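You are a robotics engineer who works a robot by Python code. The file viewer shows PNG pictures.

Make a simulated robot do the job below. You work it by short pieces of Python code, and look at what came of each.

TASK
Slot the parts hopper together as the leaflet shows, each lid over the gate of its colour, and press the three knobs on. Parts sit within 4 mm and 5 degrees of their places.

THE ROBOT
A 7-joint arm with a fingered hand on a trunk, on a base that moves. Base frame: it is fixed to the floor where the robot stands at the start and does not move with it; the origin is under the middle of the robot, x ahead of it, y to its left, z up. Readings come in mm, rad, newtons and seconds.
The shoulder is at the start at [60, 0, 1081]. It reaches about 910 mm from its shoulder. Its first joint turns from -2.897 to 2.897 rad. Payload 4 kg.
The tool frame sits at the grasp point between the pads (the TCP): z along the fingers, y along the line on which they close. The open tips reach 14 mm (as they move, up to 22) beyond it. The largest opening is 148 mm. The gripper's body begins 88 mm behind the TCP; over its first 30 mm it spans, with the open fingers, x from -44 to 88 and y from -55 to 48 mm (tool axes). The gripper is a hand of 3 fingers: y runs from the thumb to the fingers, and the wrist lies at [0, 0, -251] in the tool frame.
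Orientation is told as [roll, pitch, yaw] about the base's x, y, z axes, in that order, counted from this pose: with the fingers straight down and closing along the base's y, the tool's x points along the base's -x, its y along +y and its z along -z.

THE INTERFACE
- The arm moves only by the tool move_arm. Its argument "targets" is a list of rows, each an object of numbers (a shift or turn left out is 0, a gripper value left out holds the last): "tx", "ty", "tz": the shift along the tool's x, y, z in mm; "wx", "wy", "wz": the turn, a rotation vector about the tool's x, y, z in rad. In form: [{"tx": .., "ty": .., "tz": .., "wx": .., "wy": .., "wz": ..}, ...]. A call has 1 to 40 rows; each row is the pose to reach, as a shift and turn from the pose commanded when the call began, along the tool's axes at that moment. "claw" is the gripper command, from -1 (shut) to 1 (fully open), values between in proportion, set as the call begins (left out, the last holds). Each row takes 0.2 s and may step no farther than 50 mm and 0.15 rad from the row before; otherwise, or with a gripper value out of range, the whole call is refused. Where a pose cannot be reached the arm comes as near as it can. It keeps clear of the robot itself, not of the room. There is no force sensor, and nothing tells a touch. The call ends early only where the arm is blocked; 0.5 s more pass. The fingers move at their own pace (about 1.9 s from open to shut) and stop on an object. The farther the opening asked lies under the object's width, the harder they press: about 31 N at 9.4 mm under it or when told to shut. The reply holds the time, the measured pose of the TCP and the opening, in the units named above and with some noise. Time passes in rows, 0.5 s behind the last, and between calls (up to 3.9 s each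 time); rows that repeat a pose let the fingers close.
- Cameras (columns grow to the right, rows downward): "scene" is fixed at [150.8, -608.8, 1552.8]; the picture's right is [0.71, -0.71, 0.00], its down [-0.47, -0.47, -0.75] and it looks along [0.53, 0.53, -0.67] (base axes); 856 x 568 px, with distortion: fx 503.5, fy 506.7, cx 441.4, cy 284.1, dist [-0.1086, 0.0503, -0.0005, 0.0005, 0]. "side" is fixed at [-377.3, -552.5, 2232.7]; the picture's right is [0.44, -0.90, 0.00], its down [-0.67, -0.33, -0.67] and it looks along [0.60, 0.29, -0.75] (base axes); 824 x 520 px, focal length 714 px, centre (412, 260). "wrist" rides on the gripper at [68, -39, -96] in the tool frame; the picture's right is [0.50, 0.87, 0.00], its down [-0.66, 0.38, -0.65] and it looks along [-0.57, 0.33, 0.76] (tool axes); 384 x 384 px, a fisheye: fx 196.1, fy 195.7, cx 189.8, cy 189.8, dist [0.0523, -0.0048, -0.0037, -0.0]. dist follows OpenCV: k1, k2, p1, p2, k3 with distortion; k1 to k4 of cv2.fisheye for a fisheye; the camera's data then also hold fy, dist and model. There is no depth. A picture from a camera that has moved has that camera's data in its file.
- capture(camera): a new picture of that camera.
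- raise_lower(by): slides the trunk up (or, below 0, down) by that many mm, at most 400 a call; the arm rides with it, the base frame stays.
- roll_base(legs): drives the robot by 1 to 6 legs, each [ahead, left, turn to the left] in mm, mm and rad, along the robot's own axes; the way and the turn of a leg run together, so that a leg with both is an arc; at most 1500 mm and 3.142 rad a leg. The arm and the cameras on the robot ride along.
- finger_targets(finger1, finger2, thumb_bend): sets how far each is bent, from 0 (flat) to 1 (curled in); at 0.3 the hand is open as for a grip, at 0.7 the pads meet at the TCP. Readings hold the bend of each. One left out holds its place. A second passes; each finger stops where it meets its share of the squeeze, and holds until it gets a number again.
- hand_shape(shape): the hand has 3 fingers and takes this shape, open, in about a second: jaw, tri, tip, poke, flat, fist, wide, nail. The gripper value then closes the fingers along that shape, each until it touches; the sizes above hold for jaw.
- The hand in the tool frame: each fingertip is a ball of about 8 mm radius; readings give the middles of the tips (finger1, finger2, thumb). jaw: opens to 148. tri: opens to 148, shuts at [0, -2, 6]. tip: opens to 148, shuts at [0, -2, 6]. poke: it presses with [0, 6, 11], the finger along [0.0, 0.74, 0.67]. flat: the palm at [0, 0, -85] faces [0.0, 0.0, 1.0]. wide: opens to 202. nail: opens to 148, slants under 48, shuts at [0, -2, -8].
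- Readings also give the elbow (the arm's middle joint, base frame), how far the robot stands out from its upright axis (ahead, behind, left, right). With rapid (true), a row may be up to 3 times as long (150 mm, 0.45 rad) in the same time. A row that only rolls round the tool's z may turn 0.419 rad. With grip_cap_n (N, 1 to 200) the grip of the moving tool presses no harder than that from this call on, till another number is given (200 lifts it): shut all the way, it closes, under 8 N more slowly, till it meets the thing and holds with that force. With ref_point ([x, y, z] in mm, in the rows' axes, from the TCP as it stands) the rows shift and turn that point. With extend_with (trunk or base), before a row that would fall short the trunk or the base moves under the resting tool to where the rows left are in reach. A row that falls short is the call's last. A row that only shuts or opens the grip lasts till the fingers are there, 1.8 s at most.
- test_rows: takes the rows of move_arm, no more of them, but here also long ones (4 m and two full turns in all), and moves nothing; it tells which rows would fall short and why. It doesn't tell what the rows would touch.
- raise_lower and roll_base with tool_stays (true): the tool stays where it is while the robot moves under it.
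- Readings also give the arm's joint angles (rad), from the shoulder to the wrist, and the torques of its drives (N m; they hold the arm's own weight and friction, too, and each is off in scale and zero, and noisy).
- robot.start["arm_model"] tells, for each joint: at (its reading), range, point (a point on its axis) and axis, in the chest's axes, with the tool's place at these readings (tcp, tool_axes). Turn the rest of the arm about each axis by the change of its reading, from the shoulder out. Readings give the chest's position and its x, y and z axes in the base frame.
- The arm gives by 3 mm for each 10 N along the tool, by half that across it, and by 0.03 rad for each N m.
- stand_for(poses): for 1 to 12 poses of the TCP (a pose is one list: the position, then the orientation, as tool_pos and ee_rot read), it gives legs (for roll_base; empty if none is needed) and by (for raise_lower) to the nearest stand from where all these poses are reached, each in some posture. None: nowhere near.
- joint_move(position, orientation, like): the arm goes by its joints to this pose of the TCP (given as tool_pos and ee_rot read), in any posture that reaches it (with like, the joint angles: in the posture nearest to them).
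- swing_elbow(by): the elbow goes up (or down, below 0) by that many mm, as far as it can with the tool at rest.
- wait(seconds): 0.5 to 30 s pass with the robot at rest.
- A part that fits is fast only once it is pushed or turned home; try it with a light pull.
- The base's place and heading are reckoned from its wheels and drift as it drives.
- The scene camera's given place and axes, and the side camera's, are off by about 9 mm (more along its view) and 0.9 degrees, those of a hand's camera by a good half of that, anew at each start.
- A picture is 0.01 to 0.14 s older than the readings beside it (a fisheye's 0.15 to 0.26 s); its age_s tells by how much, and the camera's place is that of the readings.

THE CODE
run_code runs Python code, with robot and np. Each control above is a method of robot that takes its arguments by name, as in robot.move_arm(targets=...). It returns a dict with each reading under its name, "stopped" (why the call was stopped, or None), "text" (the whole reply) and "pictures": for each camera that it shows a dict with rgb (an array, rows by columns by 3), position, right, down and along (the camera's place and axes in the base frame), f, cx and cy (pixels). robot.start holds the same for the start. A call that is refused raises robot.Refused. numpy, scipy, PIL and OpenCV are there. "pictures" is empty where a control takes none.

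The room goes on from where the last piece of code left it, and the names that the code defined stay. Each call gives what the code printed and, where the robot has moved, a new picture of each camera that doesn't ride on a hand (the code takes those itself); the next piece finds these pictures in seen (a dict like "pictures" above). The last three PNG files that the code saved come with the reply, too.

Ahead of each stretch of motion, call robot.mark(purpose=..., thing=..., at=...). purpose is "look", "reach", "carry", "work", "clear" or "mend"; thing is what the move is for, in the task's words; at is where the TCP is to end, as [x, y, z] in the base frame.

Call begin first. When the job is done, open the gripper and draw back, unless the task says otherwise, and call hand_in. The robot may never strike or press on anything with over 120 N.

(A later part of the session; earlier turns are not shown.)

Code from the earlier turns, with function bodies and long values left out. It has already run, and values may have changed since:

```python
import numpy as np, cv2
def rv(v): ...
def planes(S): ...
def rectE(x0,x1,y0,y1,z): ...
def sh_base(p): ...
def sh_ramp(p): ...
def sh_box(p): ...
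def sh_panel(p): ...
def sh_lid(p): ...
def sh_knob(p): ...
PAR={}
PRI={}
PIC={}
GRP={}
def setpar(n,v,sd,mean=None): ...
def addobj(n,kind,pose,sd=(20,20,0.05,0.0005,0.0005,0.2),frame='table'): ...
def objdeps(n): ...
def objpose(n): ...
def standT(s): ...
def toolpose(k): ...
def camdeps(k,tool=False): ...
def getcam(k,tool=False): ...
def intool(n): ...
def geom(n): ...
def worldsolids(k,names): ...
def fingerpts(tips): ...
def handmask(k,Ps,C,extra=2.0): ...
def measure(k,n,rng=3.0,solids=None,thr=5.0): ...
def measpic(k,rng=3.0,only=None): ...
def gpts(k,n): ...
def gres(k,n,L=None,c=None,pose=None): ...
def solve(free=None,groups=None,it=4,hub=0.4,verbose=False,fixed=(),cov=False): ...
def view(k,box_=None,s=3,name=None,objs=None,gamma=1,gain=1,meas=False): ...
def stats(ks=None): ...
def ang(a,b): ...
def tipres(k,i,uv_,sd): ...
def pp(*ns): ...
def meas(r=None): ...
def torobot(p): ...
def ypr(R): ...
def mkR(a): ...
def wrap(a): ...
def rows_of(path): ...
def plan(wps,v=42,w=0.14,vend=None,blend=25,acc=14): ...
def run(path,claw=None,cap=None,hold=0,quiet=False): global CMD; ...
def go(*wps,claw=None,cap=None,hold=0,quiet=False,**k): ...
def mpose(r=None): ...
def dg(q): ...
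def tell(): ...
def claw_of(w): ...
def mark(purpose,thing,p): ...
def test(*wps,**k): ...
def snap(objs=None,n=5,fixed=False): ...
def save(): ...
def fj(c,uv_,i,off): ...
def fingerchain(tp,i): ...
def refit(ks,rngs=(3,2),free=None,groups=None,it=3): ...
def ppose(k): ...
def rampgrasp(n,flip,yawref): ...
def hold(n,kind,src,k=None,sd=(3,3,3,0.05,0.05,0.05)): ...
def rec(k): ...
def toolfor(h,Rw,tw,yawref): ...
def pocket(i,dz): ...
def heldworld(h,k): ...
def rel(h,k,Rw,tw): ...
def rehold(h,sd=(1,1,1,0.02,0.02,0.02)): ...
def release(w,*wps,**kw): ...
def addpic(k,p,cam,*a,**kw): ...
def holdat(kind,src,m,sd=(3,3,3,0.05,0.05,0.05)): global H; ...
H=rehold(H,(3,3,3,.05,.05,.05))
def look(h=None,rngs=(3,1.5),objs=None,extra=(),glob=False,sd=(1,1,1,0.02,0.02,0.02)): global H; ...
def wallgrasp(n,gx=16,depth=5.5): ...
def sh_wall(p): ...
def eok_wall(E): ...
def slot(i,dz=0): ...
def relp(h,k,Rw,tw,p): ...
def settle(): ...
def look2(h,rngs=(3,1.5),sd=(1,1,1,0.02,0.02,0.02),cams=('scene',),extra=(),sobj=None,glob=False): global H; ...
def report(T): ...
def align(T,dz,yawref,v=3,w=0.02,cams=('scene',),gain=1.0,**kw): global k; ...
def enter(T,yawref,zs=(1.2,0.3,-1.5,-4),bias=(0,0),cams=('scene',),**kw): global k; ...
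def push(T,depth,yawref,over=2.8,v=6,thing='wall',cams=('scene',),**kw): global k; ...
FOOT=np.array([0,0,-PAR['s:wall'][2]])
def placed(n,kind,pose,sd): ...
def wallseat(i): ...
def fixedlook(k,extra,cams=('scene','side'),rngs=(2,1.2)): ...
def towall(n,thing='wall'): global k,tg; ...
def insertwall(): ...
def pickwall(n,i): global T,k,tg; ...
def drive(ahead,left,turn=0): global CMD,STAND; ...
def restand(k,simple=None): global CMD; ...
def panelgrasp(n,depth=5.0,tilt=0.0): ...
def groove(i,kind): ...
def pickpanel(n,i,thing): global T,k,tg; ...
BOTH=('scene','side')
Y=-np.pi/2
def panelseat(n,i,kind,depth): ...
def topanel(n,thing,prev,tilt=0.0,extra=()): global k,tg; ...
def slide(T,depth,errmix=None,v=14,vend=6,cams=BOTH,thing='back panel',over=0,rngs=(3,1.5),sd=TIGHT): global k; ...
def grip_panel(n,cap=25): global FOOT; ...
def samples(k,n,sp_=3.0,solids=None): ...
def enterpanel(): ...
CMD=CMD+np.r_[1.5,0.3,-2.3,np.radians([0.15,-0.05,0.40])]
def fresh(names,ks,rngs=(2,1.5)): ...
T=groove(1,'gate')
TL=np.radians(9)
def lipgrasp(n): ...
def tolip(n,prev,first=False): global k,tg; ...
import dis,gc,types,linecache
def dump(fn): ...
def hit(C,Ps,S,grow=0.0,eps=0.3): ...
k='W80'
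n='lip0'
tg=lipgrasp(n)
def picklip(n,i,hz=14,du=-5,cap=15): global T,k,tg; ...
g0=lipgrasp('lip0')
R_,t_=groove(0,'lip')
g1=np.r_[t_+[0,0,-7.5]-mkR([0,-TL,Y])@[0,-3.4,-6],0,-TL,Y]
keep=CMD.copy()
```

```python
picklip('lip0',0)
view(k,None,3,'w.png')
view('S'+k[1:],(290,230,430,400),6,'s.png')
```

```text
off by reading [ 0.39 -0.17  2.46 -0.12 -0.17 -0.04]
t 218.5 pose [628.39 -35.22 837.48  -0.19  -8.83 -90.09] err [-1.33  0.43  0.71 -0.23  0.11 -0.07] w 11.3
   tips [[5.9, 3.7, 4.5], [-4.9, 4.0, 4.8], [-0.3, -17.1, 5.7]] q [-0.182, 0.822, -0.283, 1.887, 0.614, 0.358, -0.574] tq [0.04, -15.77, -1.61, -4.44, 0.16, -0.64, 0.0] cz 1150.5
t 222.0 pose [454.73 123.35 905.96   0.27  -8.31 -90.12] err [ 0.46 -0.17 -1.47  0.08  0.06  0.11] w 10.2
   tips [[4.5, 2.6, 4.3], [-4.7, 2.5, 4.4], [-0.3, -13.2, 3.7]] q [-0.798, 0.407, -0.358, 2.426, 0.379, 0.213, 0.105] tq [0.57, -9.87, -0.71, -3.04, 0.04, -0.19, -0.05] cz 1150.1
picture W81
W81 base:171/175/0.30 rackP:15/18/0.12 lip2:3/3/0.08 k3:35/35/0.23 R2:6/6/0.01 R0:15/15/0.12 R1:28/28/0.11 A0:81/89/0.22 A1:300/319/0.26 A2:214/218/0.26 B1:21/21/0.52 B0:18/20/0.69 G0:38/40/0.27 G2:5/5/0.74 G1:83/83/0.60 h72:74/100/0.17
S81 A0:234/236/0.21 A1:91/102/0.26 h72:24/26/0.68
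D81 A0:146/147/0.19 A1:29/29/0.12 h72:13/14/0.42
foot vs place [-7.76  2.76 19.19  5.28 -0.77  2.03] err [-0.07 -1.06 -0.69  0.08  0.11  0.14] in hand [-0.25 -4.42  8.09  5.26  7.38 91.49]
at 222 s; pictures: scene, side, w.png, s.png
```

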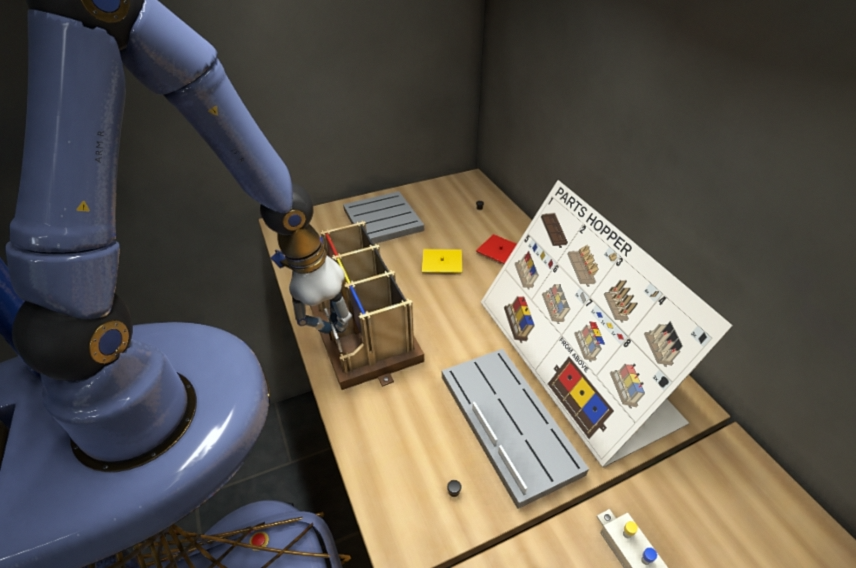

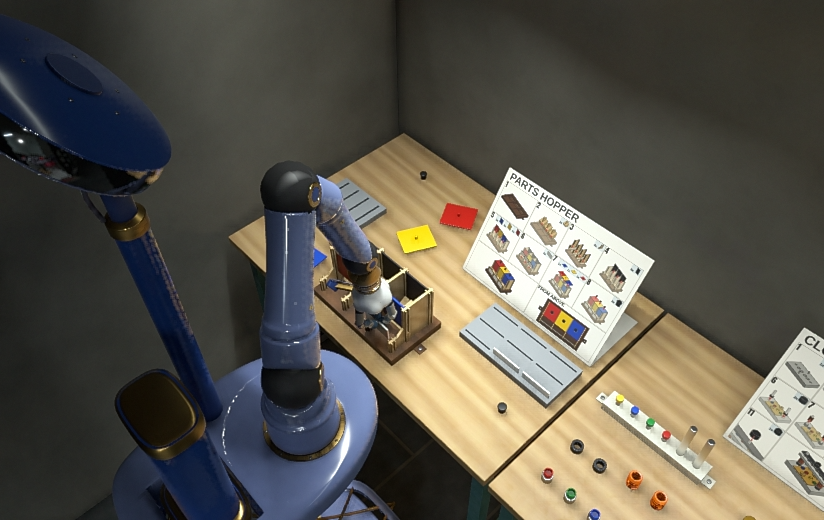

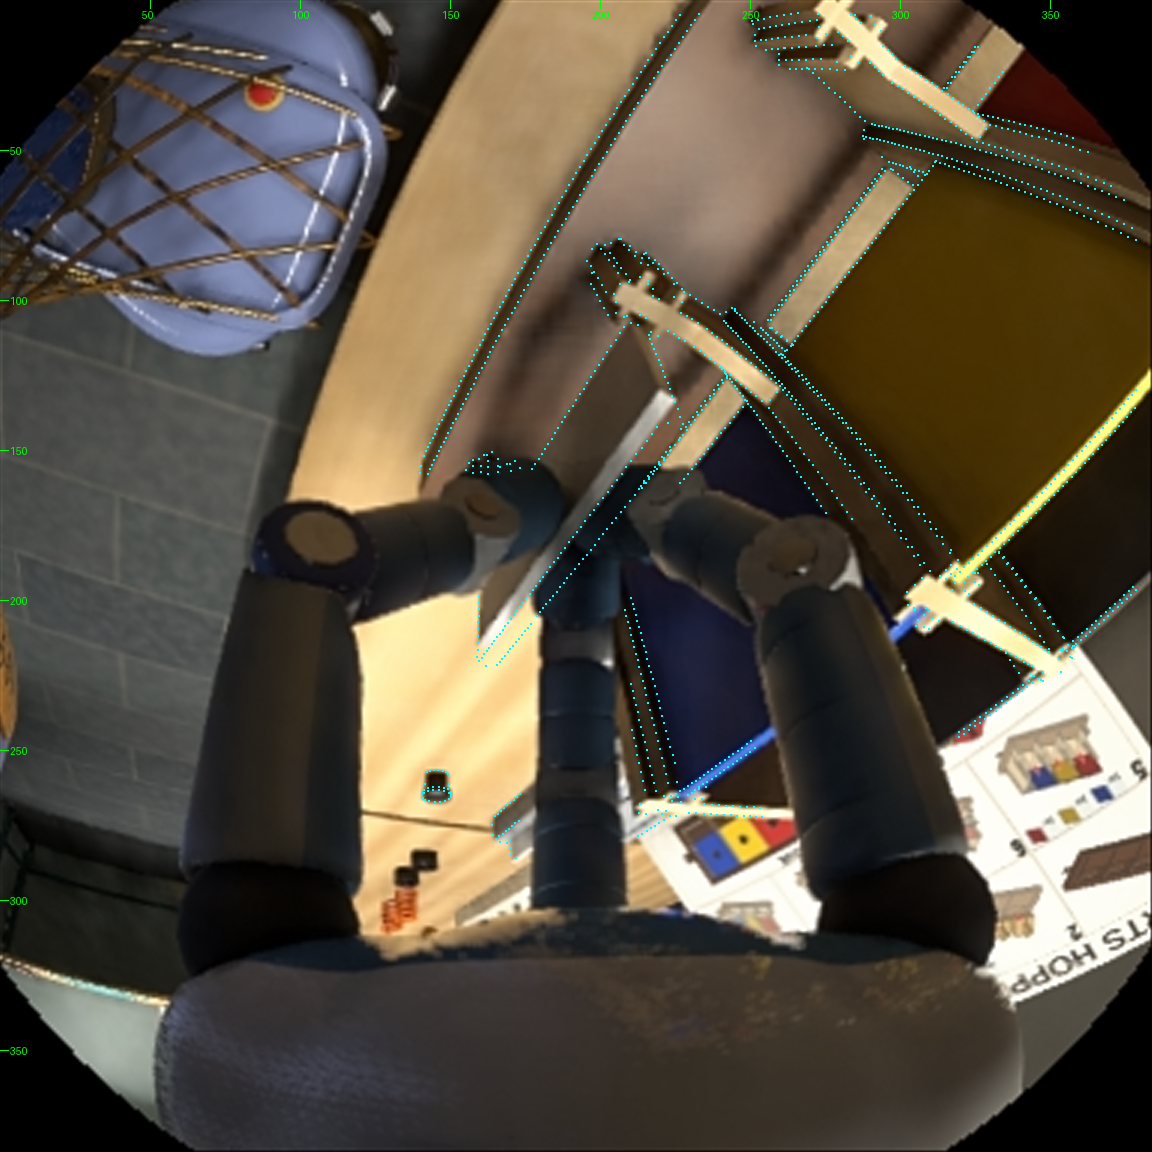

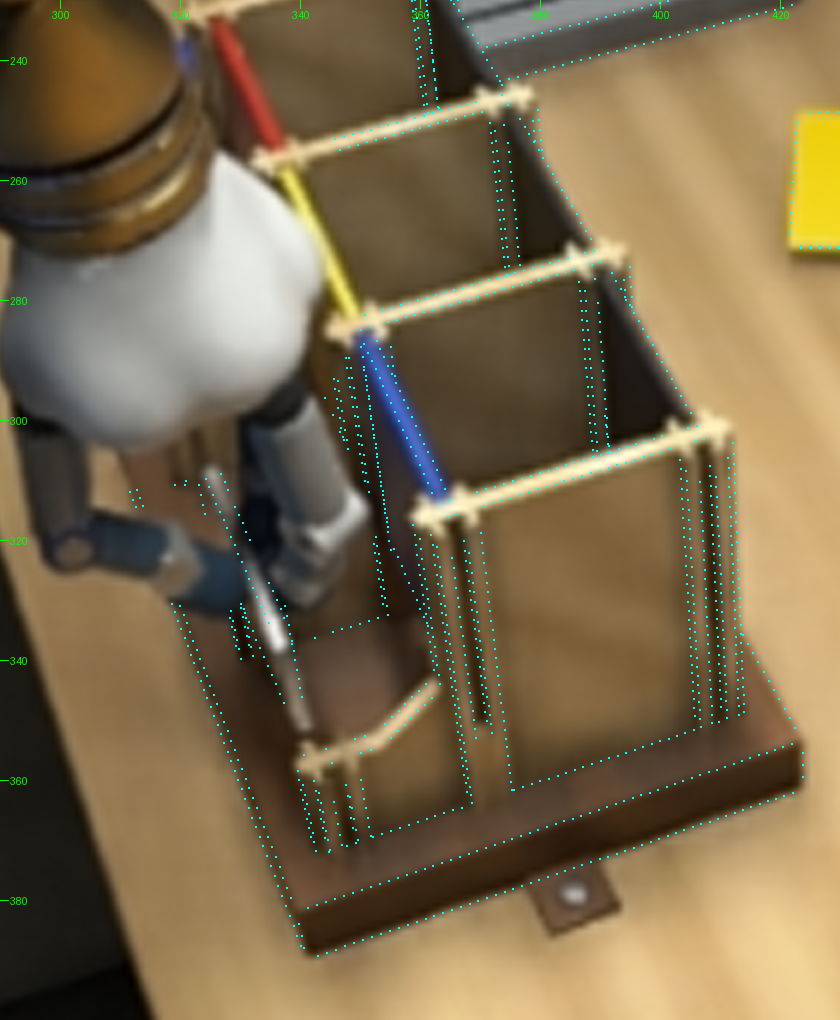

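```python
ks=[k,'S'+k[1:],'D'+k[1:]]
best=[]
for y0,tl in [(-7,0),(-7,-8),(-6.5,4),(-8,-4),(-7,8)]:
    m=np.array([0,y0,3.,0,np.radians(tl),np.pi/2]); PAR['o:'+H]=m.copy(); PRI['o:'+H]=(m.copy(),np.array([2,3,3,0.05,0.2,0.05]))
    for r_ in (3,2,1.5,1.2):
        for kk in ks: measpic(kk,r_,only=[H])
        solve(['o:'+H],[g for g in GRP if g[0] in ks and g[1]==H],it=3)
    print(y0,tl,dg(PAR['o:'+H]),[(len(r_),round(float(np.sqrt(np.mean(r_**2))),2)) for r_ in [np.atleast_1d(gres(*g)) if False else np.zeros(1) for g in []]]); stats(ks); best.append(PAR['o:'+H].copy())
view(k,(145,85,245,235),8,'w.png',objs=[H],gamma=0.7)
view('S'+k[1:],(310,295,360,365),14,'s.png',objs=[H],gamma=0.7)
```

```text
-7 0 [ 0.31 -5.62 -0.43  2.48  2.35 90.67] []
W81 base:171/175/0.30 rackP:15/18/0.12 lip2:3/3/0.08 k3:35/35/0.23 R2:6/6/0.01 R0:15/15/0.12 R1:28/28/0.11 A0:81/89/0.22 A1:300/319/0.26 A2:214/218/0.26 B1:21/21/0.52 B0:18/20/0.69 G0:38/40/0.27 G2:5/5/0.74 G1:83/83/0.60 h72:69/79/0.19
S81 A0:234/236/0.21 A1:91/102/0.26 h72:25/25/0.42
D81 A0:146/147/0.19 A1:29/29/0.12 h72:13/13/0.09
-7 -8 [ 0.97 -5.19 -1.99 -2.55 -6.95 88.74] []
W81 base:171/175/0.30 rackP:15/18/0.12 lip2:3/3/0.08 k3:35/35/0.23 R2:6/6/0.01 R0:15/15/0.12 R1:28/28/0.11 A0:81/89/0.22 A1:300/319/0.26 A2:214/218/0.26 B1:21/21/0.52 B0:18/20/0.69 G0:38/40/0.27 G2:5/5/0.74 G1:83/83/0.60 h72:48/73/0.22
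S81 A0:234/236/0.21 A1:91/102/0.26 h72:20/22/0.33
D81 A0:146/147/0.19 A1:29/29/0.12 h72:11/12/0.30
-6.5 4 [ 0.79 -5.76  1.51 -1.98  2.71 89.9 ] []
W81 base:171/175/0.30 rackP:15/18/0.12 lip2:3/3/0.08 k3:35/35/0.23 R2:6/6/0.01 R0:15/15/0.12 R1:28/28/0.11 A0:81/89/0.22 A1:300/319/0.26 A2:214/218/0.26 B1:21/21/0.52 B0:18/20/0.69 G0:38/40/0.27 G2:5/5/0.74 G1:83/83/0.60 h72:70/87/0.34
S81 A0:234/236/0.21 A1:91/102/0.26 h72:25/26/0.33
D81 A0:146/147/0.19 A1:29/29/0.12 h72:15/16/0.28
-8 -4 [ 0.32 -5.61 -0.46  2.48  2.36 90.66] []
W81 base:171/175/0.30 rackP:15/18/0.12 lip2:3/3/0.08 k3:35/35/0.23 R2:6/6/0.01 R0:15/15/0.12 R1:28/28/0.11 A0:81/89/0.22 A1:300/319/0.26 A2:214/218/0.26 B1:21/21/0.52 B0:18/20/0.69 G0:38/40/0.27 G2:5/5/0.74 G1:83/83/0.60 h72:69/79/0.19
S81 A0:234/236/0.21 A1:91/102/0.26 h72:26/26/0.48
D81 A0:146/147/0.19 A1:29/29/0.12 h72:13/13/0.08
-7 8 [ 0.95 -5.33 -0.76  1.27  8.   90.24] []
W81 base:171/175/0.30 rackP:15/18/0.12 lip2:3/3/0.08 k3:35/35/0.23 R2:6/6/0.01 R0:15/15/0.12 R1:28/28/0.11 A0:81/89/0.22 A1:300/319/0.26 A2:214/218/0.26 B1:21/21/0.52 B0:18/20/0.69 G0:38/40/0.27 G2:5/5/0.74 G1:83/83/0.60 h72:68/80/0.38
S81 A0:234/236/0.21 A1:91/102/0.26 h72:22/24/0.28
D81 A0:146/147/0.19 A1:29/29/0.12 h72:14/14/0.12
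at 222 s; pictures: w.png, s.png
```

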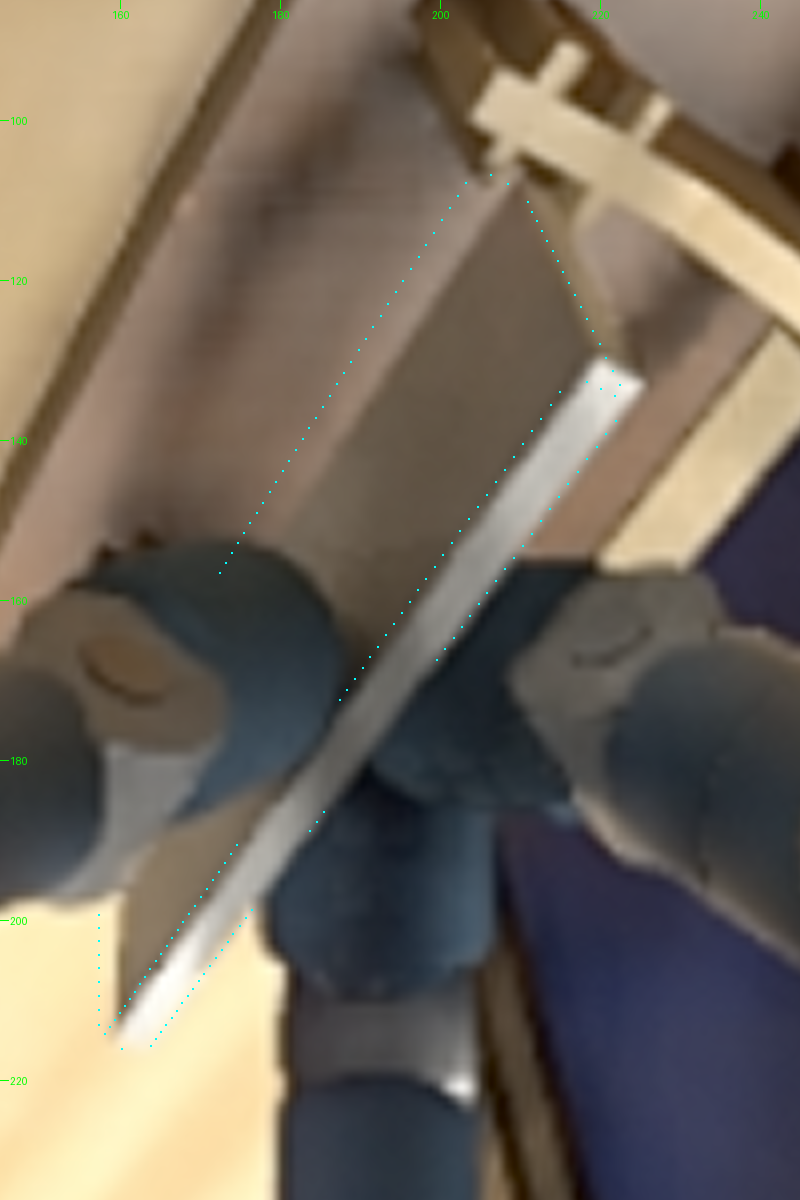

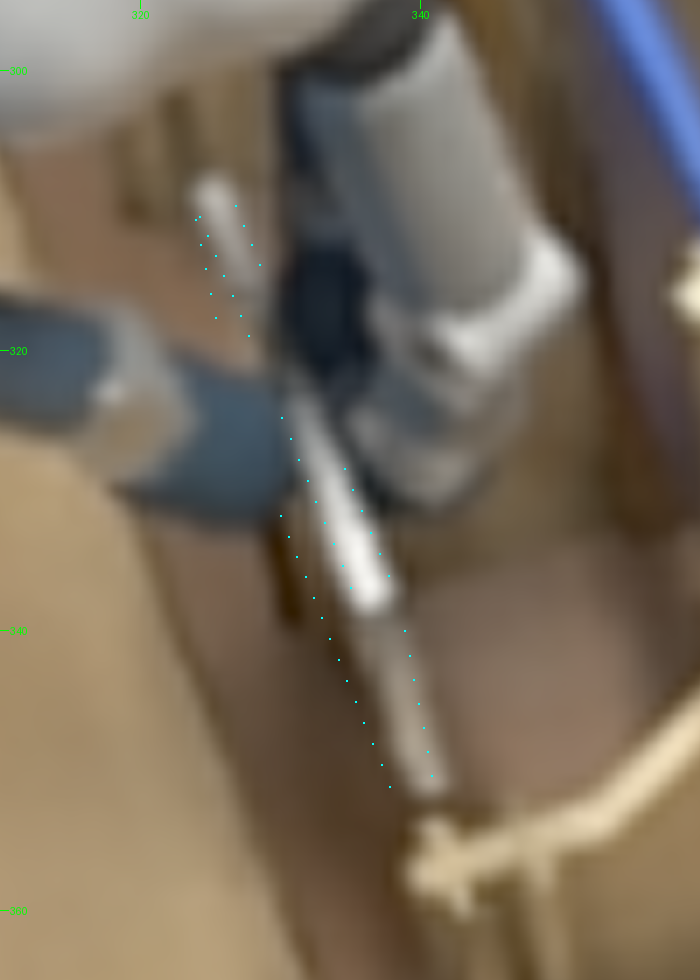

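```python
print(PRI['s:lip'],PRI['s:gate'])
m=np.array([3.85,78.0,38.]); PAR['s:lip']=m.copy(); PRI['s:lip']=(m.copy(),np.array([0.03,0.1,3]))
for z0 in (1,2.5,4):
    m=np.array([0.5,-5.6,z0,0,np.radians(1.5),np.pi/2]); PAR['o:'+H]=m.copy(); PRI['o:'+H]=(m.copy(),np.array([2,3,3,0.05,0.2,0.05])); PAR['s:lip'][2]=38
    for r_ in (2,1.5,1.2,1.0):
        for kk in ks: measpic(kk,r_,only=[H])
        solve(['o:'+H,'s:lip'],[g for g in GRP if g[0] in ks and g[1]==H],it=3)
    print(z0,dg(PAR['o:'+H]),PAR['s:lip']); stats(ks)
view(k,(145,85,245,235),8,'w.png',objs=[H],gamma=0.7)
view('S'+k[1:],(310,295,360,365),14,'s.png',objs=[H],gamma=0.7)
view('D'+k[1:],(360,295,420,355),14,'d.png',objs=[H,'A0'],gamma=0.7)
```

```text
(array([ 4. , 78.3, 38. ]), array([0.3, 0.7, 0. ])) (array([ 4. , 78.3, 87. ]), array([0.3, 0.7, 0. ]))
1 [ 0.94 -4.91 -0.91  2.16  5.67 90.64] [ 3.84 77.96 34.82]
W81 base:171/175/0.30 rackP:15/18/0.12 lip2:3/3/0.15 k3:35/35/0.23 R2:6/6/0.01 R0:15/15/0.12 R1:28/28/0.11 A0:81/89/0.22 A1:300/319/0.26 A2:214/218/0.26 B1:21/21/0.52 B0:18/20/0.69 G0:38/40/0.27 G2:5/5/0.74 G1:83/83/0.60 h72:76/77/0.12
S81 A0:234/236/0.21 A1:91/102/0.26 h72:23/23/0.20
D81 A0:146/147/0.19 A1:29/29/0.12 h72:13/13/0.19
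2.5 [-0.52 -5.11 -0.33  1.08  4.25 90.11] [ 3.84 78.   37.54]
W81 base:171/175/0.30 rackP:15/18/0.12 lip2:3/3/0.14 k3:35/35/0.23 R2:6/6/0.01 R0:15/15/0.12 R1:28/28/0.11 A0:81/89/0.22 A1:300/319/0.26 A2:214/218/0.26 B1:21/21/0.52 B0:18/20/0.69 G0:38/40/0.27 G2:5/5/0.74 G1:83/83/0.60 h72:80/81/0.14
S81 A0:234/236/0.21 A1:91/102/0.26 h72:24/24/0.12
D81 A0:146/147/0.19 A1:29/29/0.12 h72:14/14/0.09
4 [-0.78 -5.03 -0.55  0.42  4.27 89.89] [ 3.84 78.   37.64]
W81 base:171/175/0.30 rackP:15/18/0.12 lip2:3/3/0.14 k3:35/35/0.23 R2:6/6/0.01 R0:15/15/0.12 R1:28/28/0.11 A0:81/89/0.22 A1:300/319/0.26 A2:214/218/0.26 B1:21/21/0.52 B0:18/20/0.69 G0:38/40/0.27 G2:5/5/0.74 G1:83/83/0.60 h72:80/80/0.13
S81 A0:234/236/0.21 A1:91/102/0.26 h72:24/24/0.14
D81 A0:146/147/0.19 A1:29/29/0.12 h72:14/14/0.08
at 222 s; pictures: w.png, s.png, d.png
```

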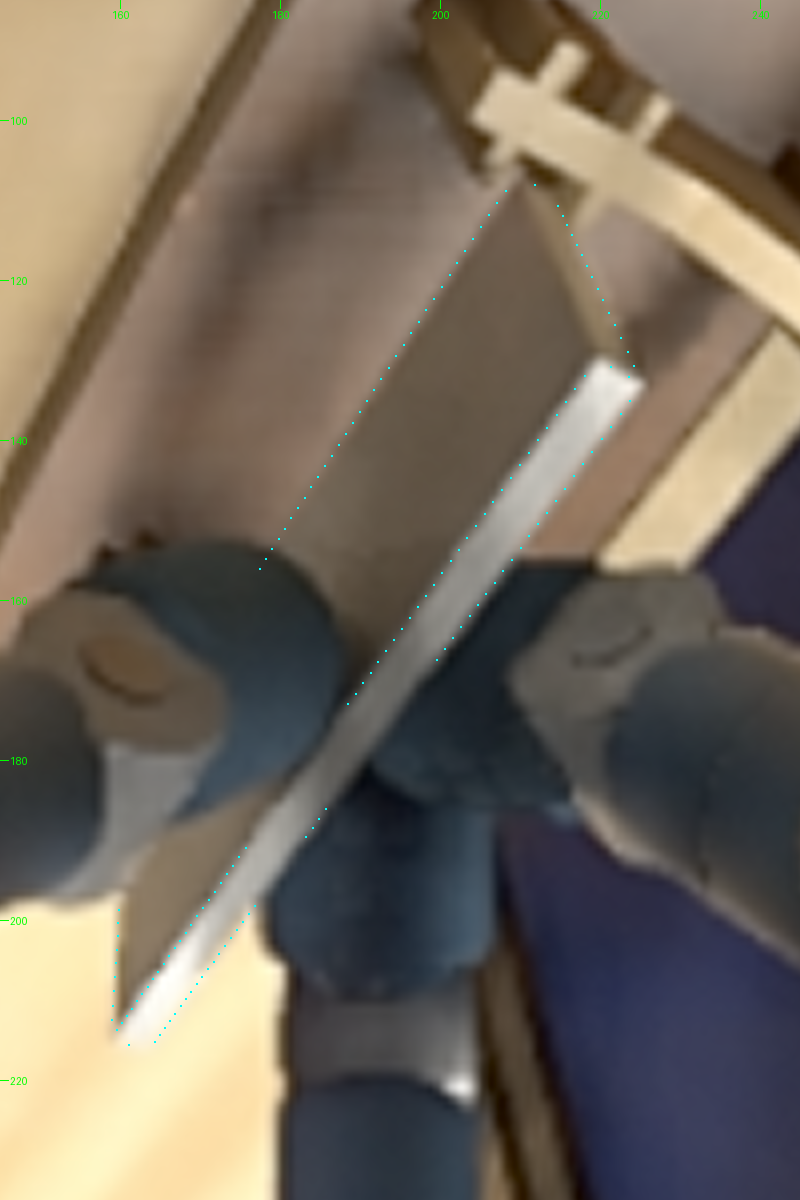

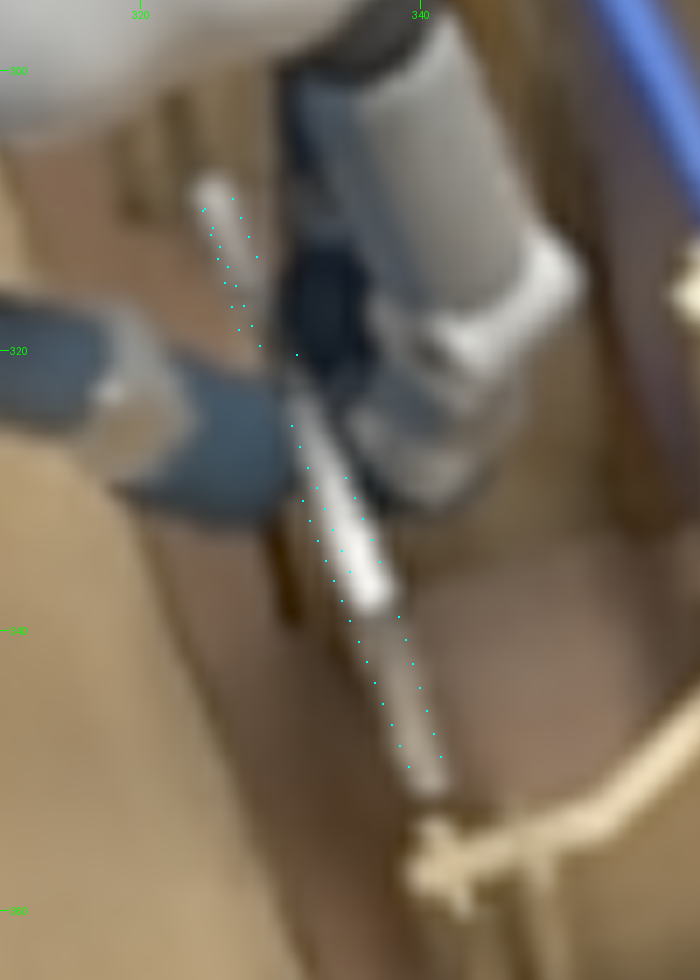

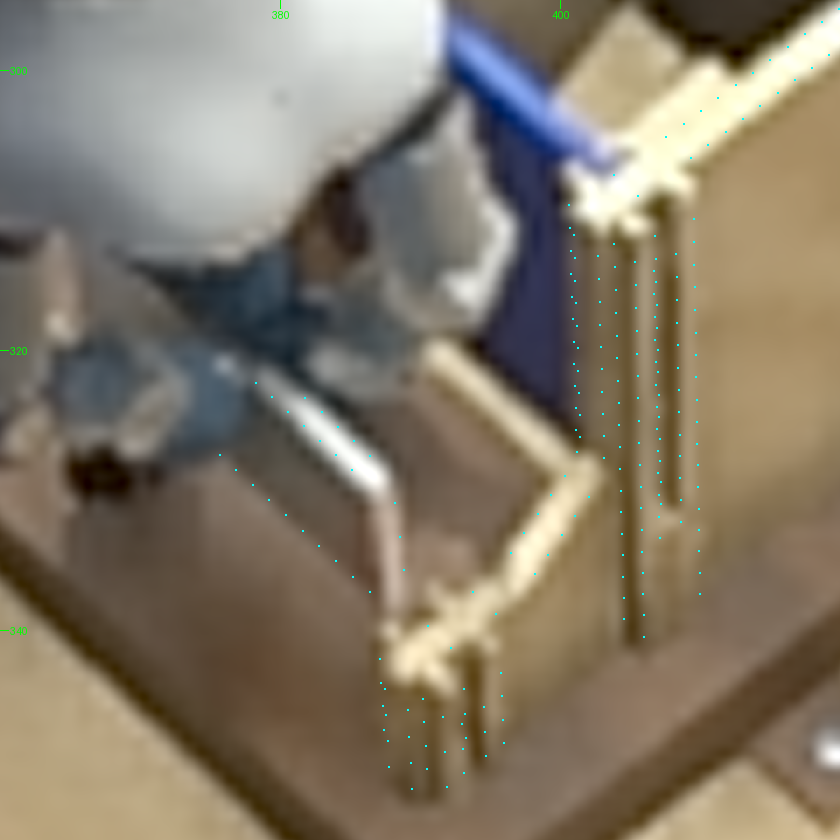

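```python
PAR['s:lip'][2]=37.8; PRI['s:lip']=(PAR['s:lip'].copy(),np.array([0.03,0.1,0.3])); FOOT=np.array([0,0,-37.8])
def lipT(i,lean,final=False):
    R,t=groove(i,'lip'); h=PAR['s:lip'][2]; R2=R@rv([0,-lean,0]); foot=t-R@[0,0,h]
    return (R2,foot+R2@[0,0,h/2]+R@[0,0,h/2]) if final else (R2,foot+R2@[0,0,h])
def lipclear(pose):
    """gap in u between the fingers' middle joints and the walls' tall front edge"""
    R,t=objpose('A1'); return (R@[PAR['s:wall'][3],0,0]+t)[0]-max((mkR(pose[3:])@[sx*34.5,20,36]+pose[:3])[0]+10 for sx in(-1,1))
LEAN=np.radians(2.0)
fresh(['A0','A1'],ks,rngs=(1.5,1.2)); T=lipT(0,LEAN); report(T)
g=toolfor(H,*lipT(0,LEAN,True),Y); print(dg(g),lipclear(g))
e=align(T,2.5,Y,cams=BOTH,v=8,w=0.03,rngs=(2,1.2))
view(k,(140,70,300,240),6,'w.png',gamma=0.7)
```

```text
foot vs place [-4.63  0.49 10.81  0.65 -2.01  0.29] err [-0.14 -1.34 -0.41  0.13  0.12  0.18] in hand [-0.82 -5.02 -0.58  0.33  4.2  89.83]
[461.16 122.06 896.3   -0.34  -6.24 -90.33] 5.0220303658139755
picture W82
foot vs place [-0.47  0.89  2.31 -0.38 -0.02 -0.28] err [-0.9   0.01 -0.21  0.02 -0.03 -0.03] in hand [-0.6  -4.86 -1.    0.04  4.34 89.77]
at 223 s; pictures: scene, side, w.png
```

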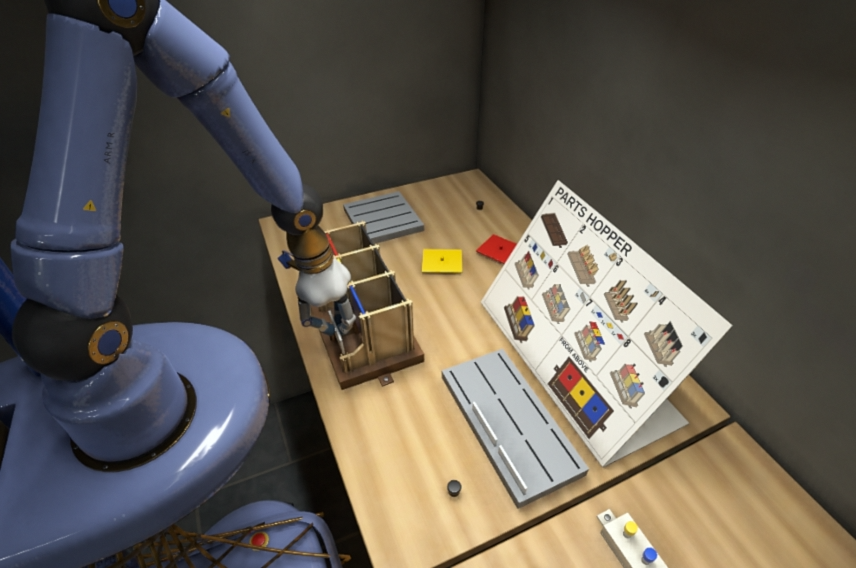

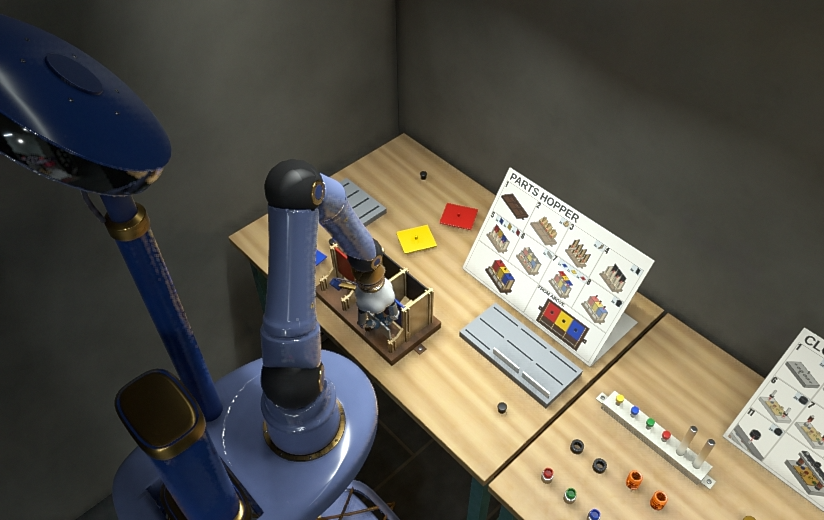

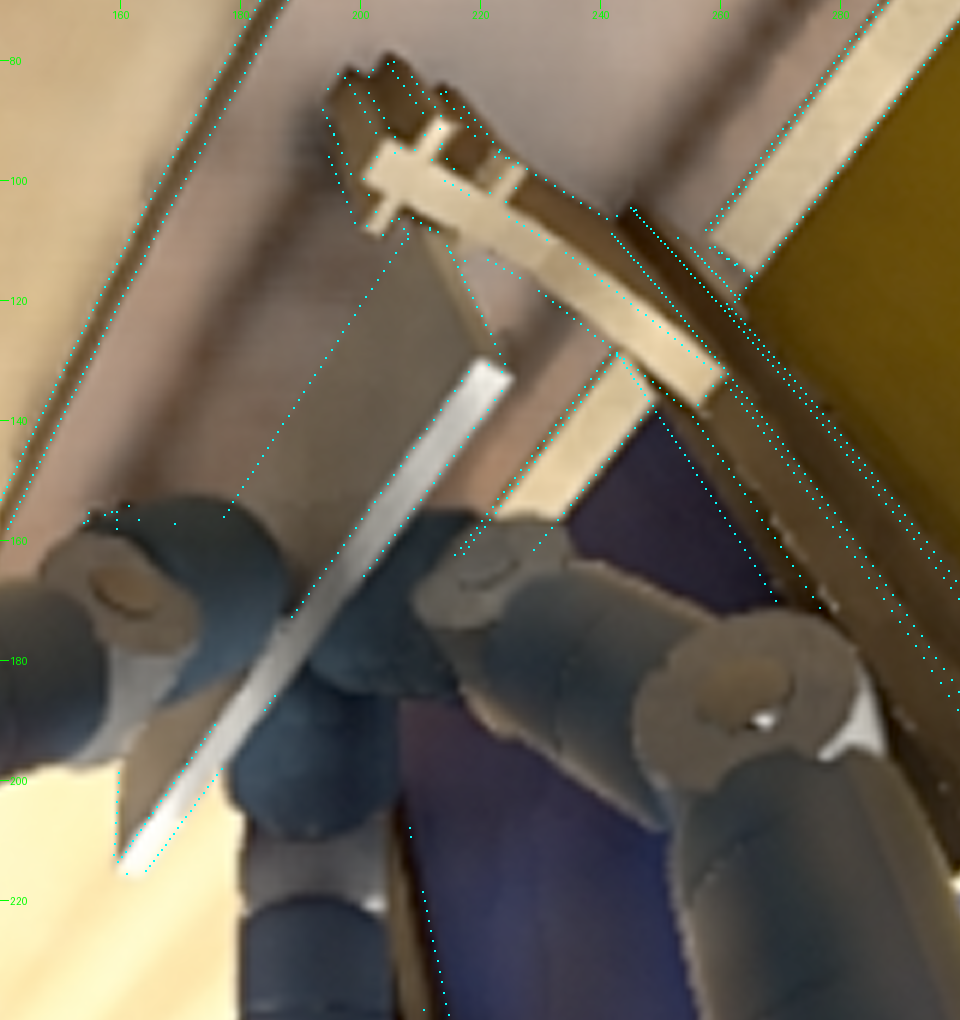

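```python
e=enter(T,Y,zs=(1.6,0.6,-1.2,-4),bias=(0,-0.2),cams=BOTH,rngs=(2,1.2))
view(k,(140,70,300,240),6,'w.png',gamma=0.7)
```

```text
picture W83
tq [0.42, -11.04, -0.82, -2.54, -0.02, -0.13, -0.04]
foot vs place [-0.54  0.06 -3.51  0.22  0.55  0.37] err [-0.81  0.   -0.06  0.13 -0.09  0.22] in hand [-0.74 -4.97 -0.64  0.18  4.95 89.89]
at 225 s; pictures: scene, side, w.png
```

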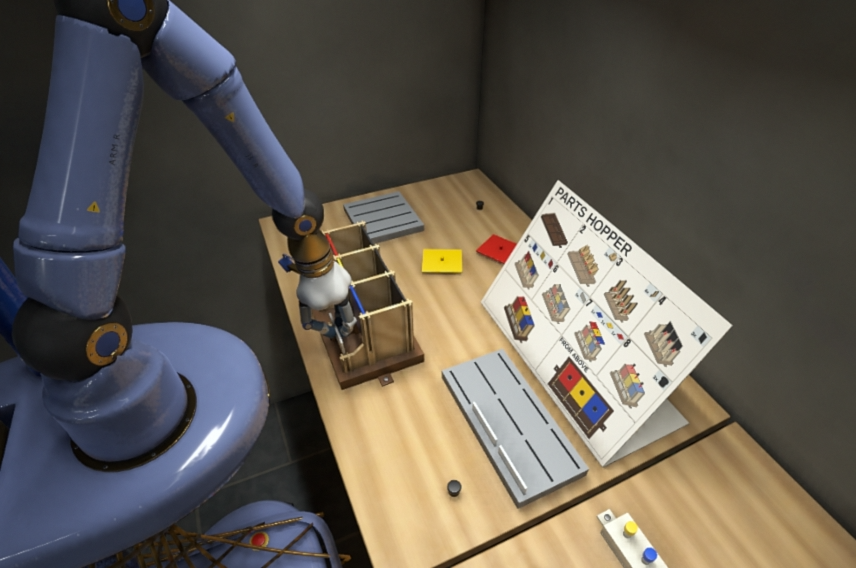

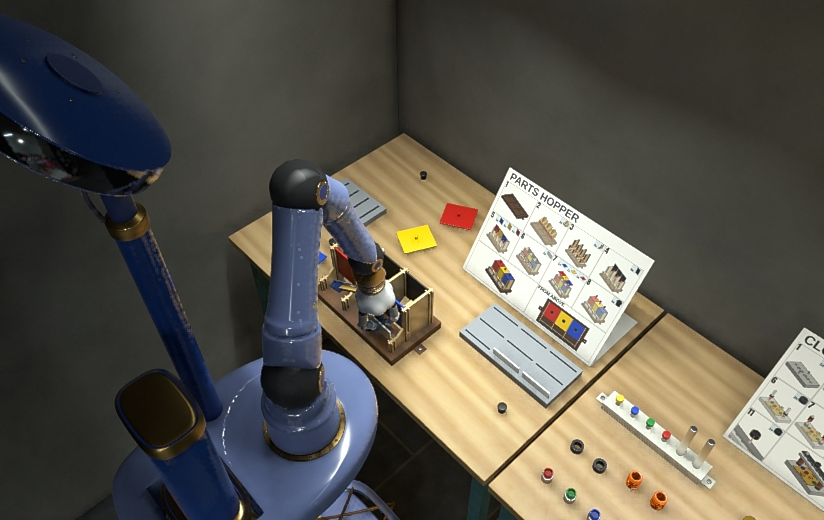

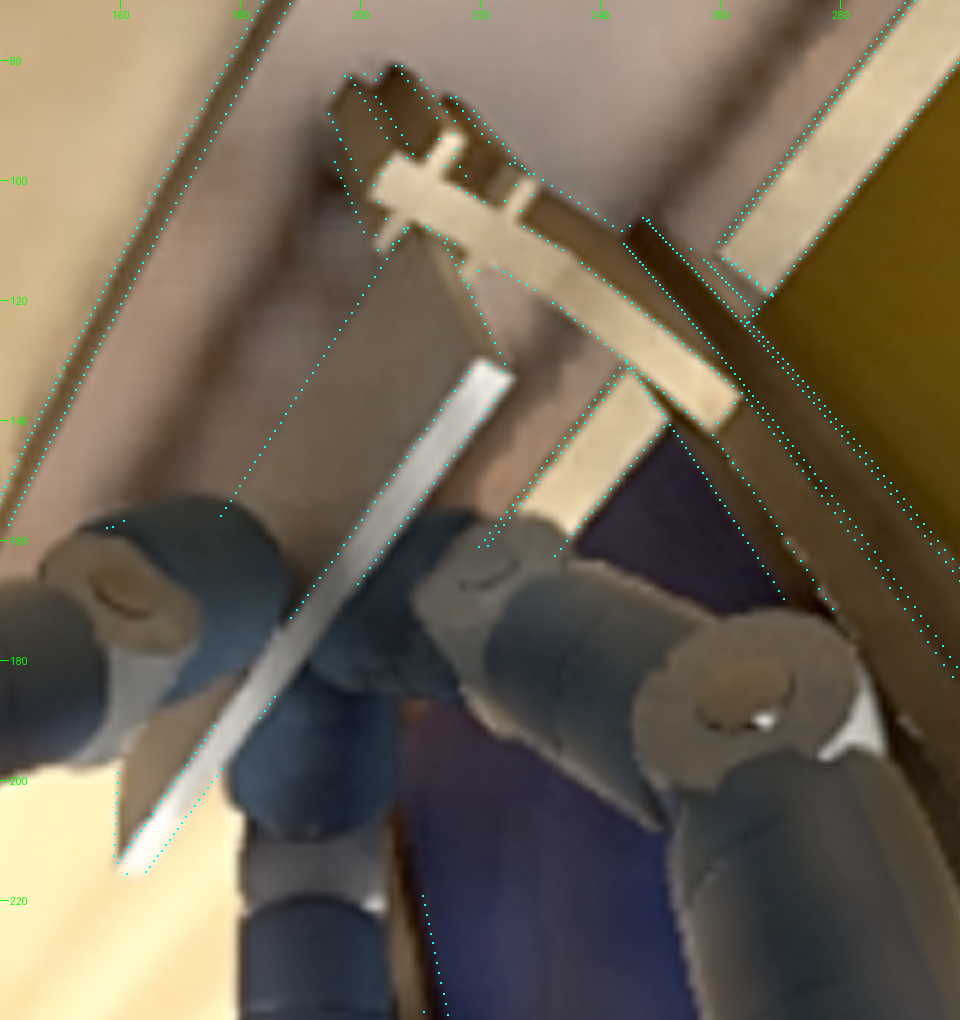

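```python
T=lipT(0,LEAN,True)
e=slide(T,38.2,lambda e:e*[.7,.85,1,.7,.7,.7],v=10,vend=2.5,over=1.0,thing='white lip',rngs=(2,1.2))
print(lipclear(ppose(k)),dg(ppose(k)))
view(k,None,3,'w.png',gamma=0.8)
view('S'+k[1:],(290,260,400,400),8,'s.png',objs=[H],gamma=0.8)
```

```text
picture W84
tq [0.15, -9.81, -0.19, -1.12, -0.04, 0.13, -0.02]
foot vs place [ -1.13  -0.15 -37.52  -0.04   0.08   0.17] err [-0.64 -0.15  0.96  0.05 -0.03  0.19] in hand [-0.8  -4.56 -0.04  0.2   4.99 90.02]
top vs place [ -1.08  -0.13 -37.52  -0.04   0.08   0.17]
5.6333174229849305 [461.02 121.97 858.24  -0.24  -6.95 -90.34]
at 226 s; pictures: scene, side, w.png, s.png
```

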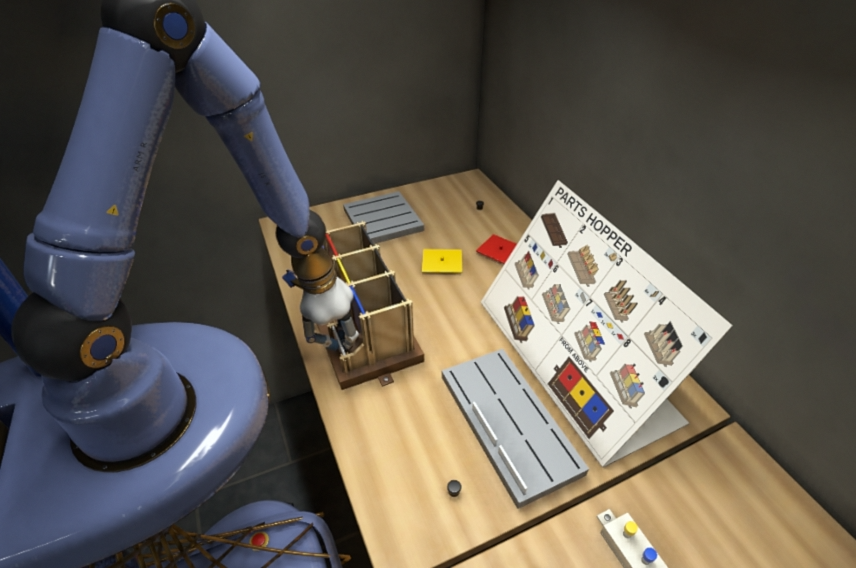

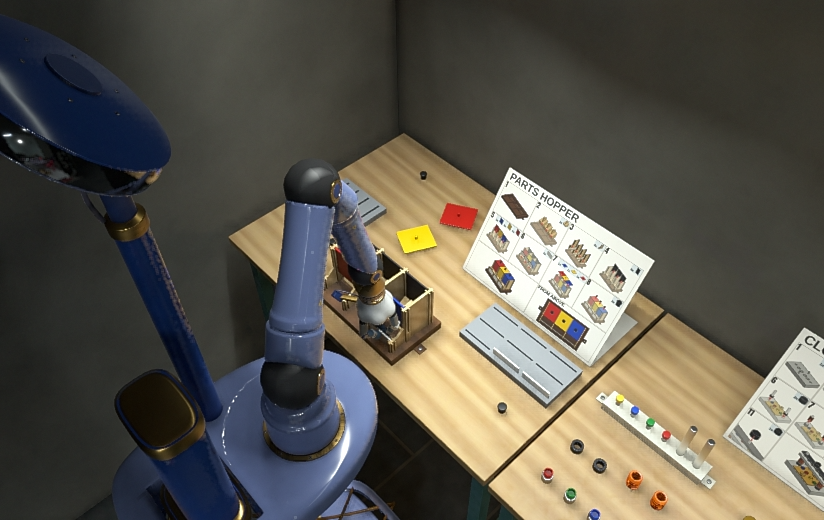

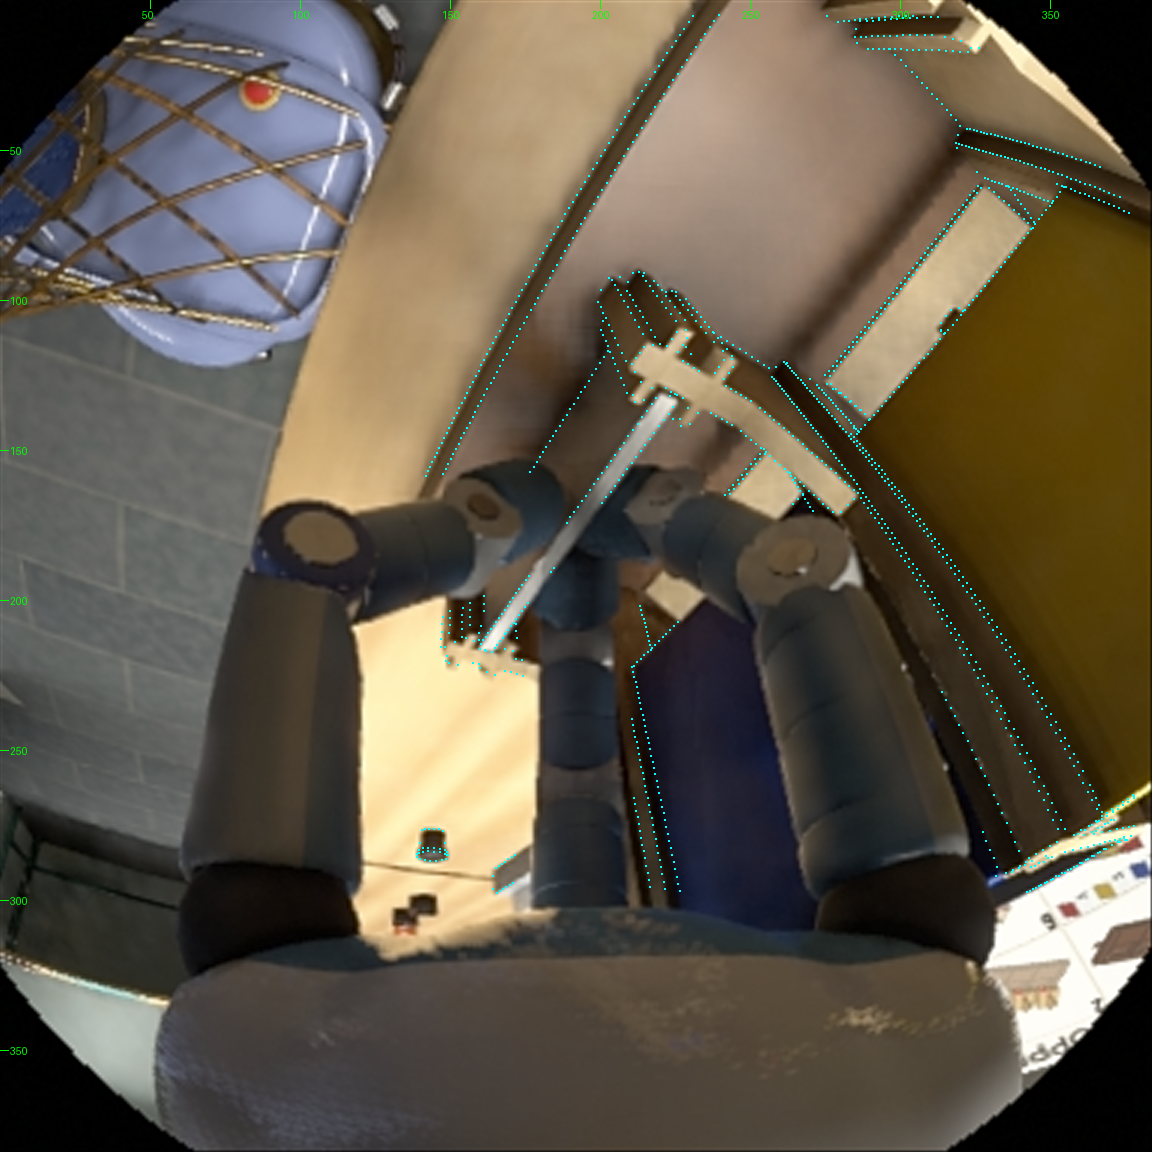

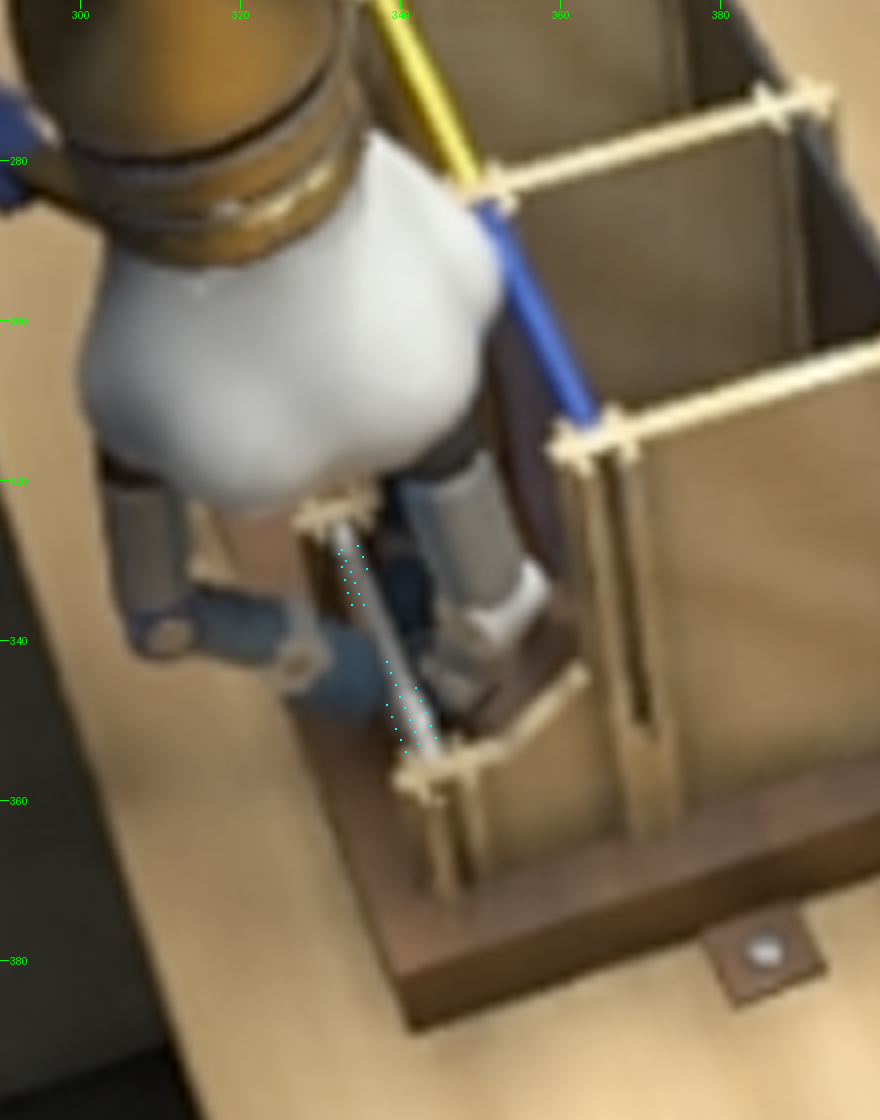

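```python
panelseat('L0',0,'lip',37.8)
TL=np.radians(8)
def lipgrasp(n): return panelgrasp(n,depth=2.5,tilt=TL)
tolip('lip1','white lip')
view(k,None,3,'w.png')
view('S84',(290,260,400,400),8,'s0.png',objs=[],gamma=0.8) if False else None
```

```text
t 230.3 pose [ 628.57 -124.25  859.18   -0.31   -8.14  -89.73] err [-0.98  1.42 -0.66 -0.31 -0.14  0.21] w 12.6
   tips [[8.3, 3.5, 5.3], [-7.3, 3.7, 5.0], [0.3, -11.3, 3.0]] q [-0.047, 0.806, -0.37, 1.833, 0.656, 0.482, -0.787] tq [0.19, -15.55, -1.76, -3.38, 0.05, -0.13, -0.01] cz 1150.2
picture W85
target [ 629.64 -125.96  834.74    0.     -8.    -89.96] at [ 628.79 -125.37  859.09   -0.3    -8.02  -89.7 ] err [-0.76  0.31 -0.75 -0.3  -0.02  0.24]
W85 rackP:201/202/0.08 lip1:21/34/0.52 lip2:38/38/0.19 k3:34/34/0.18
o:lip1 [-50.1    0.07  41.41  -0.54  -0.06   0.14]
at 230 s; pictures: scene, side, w.png
```

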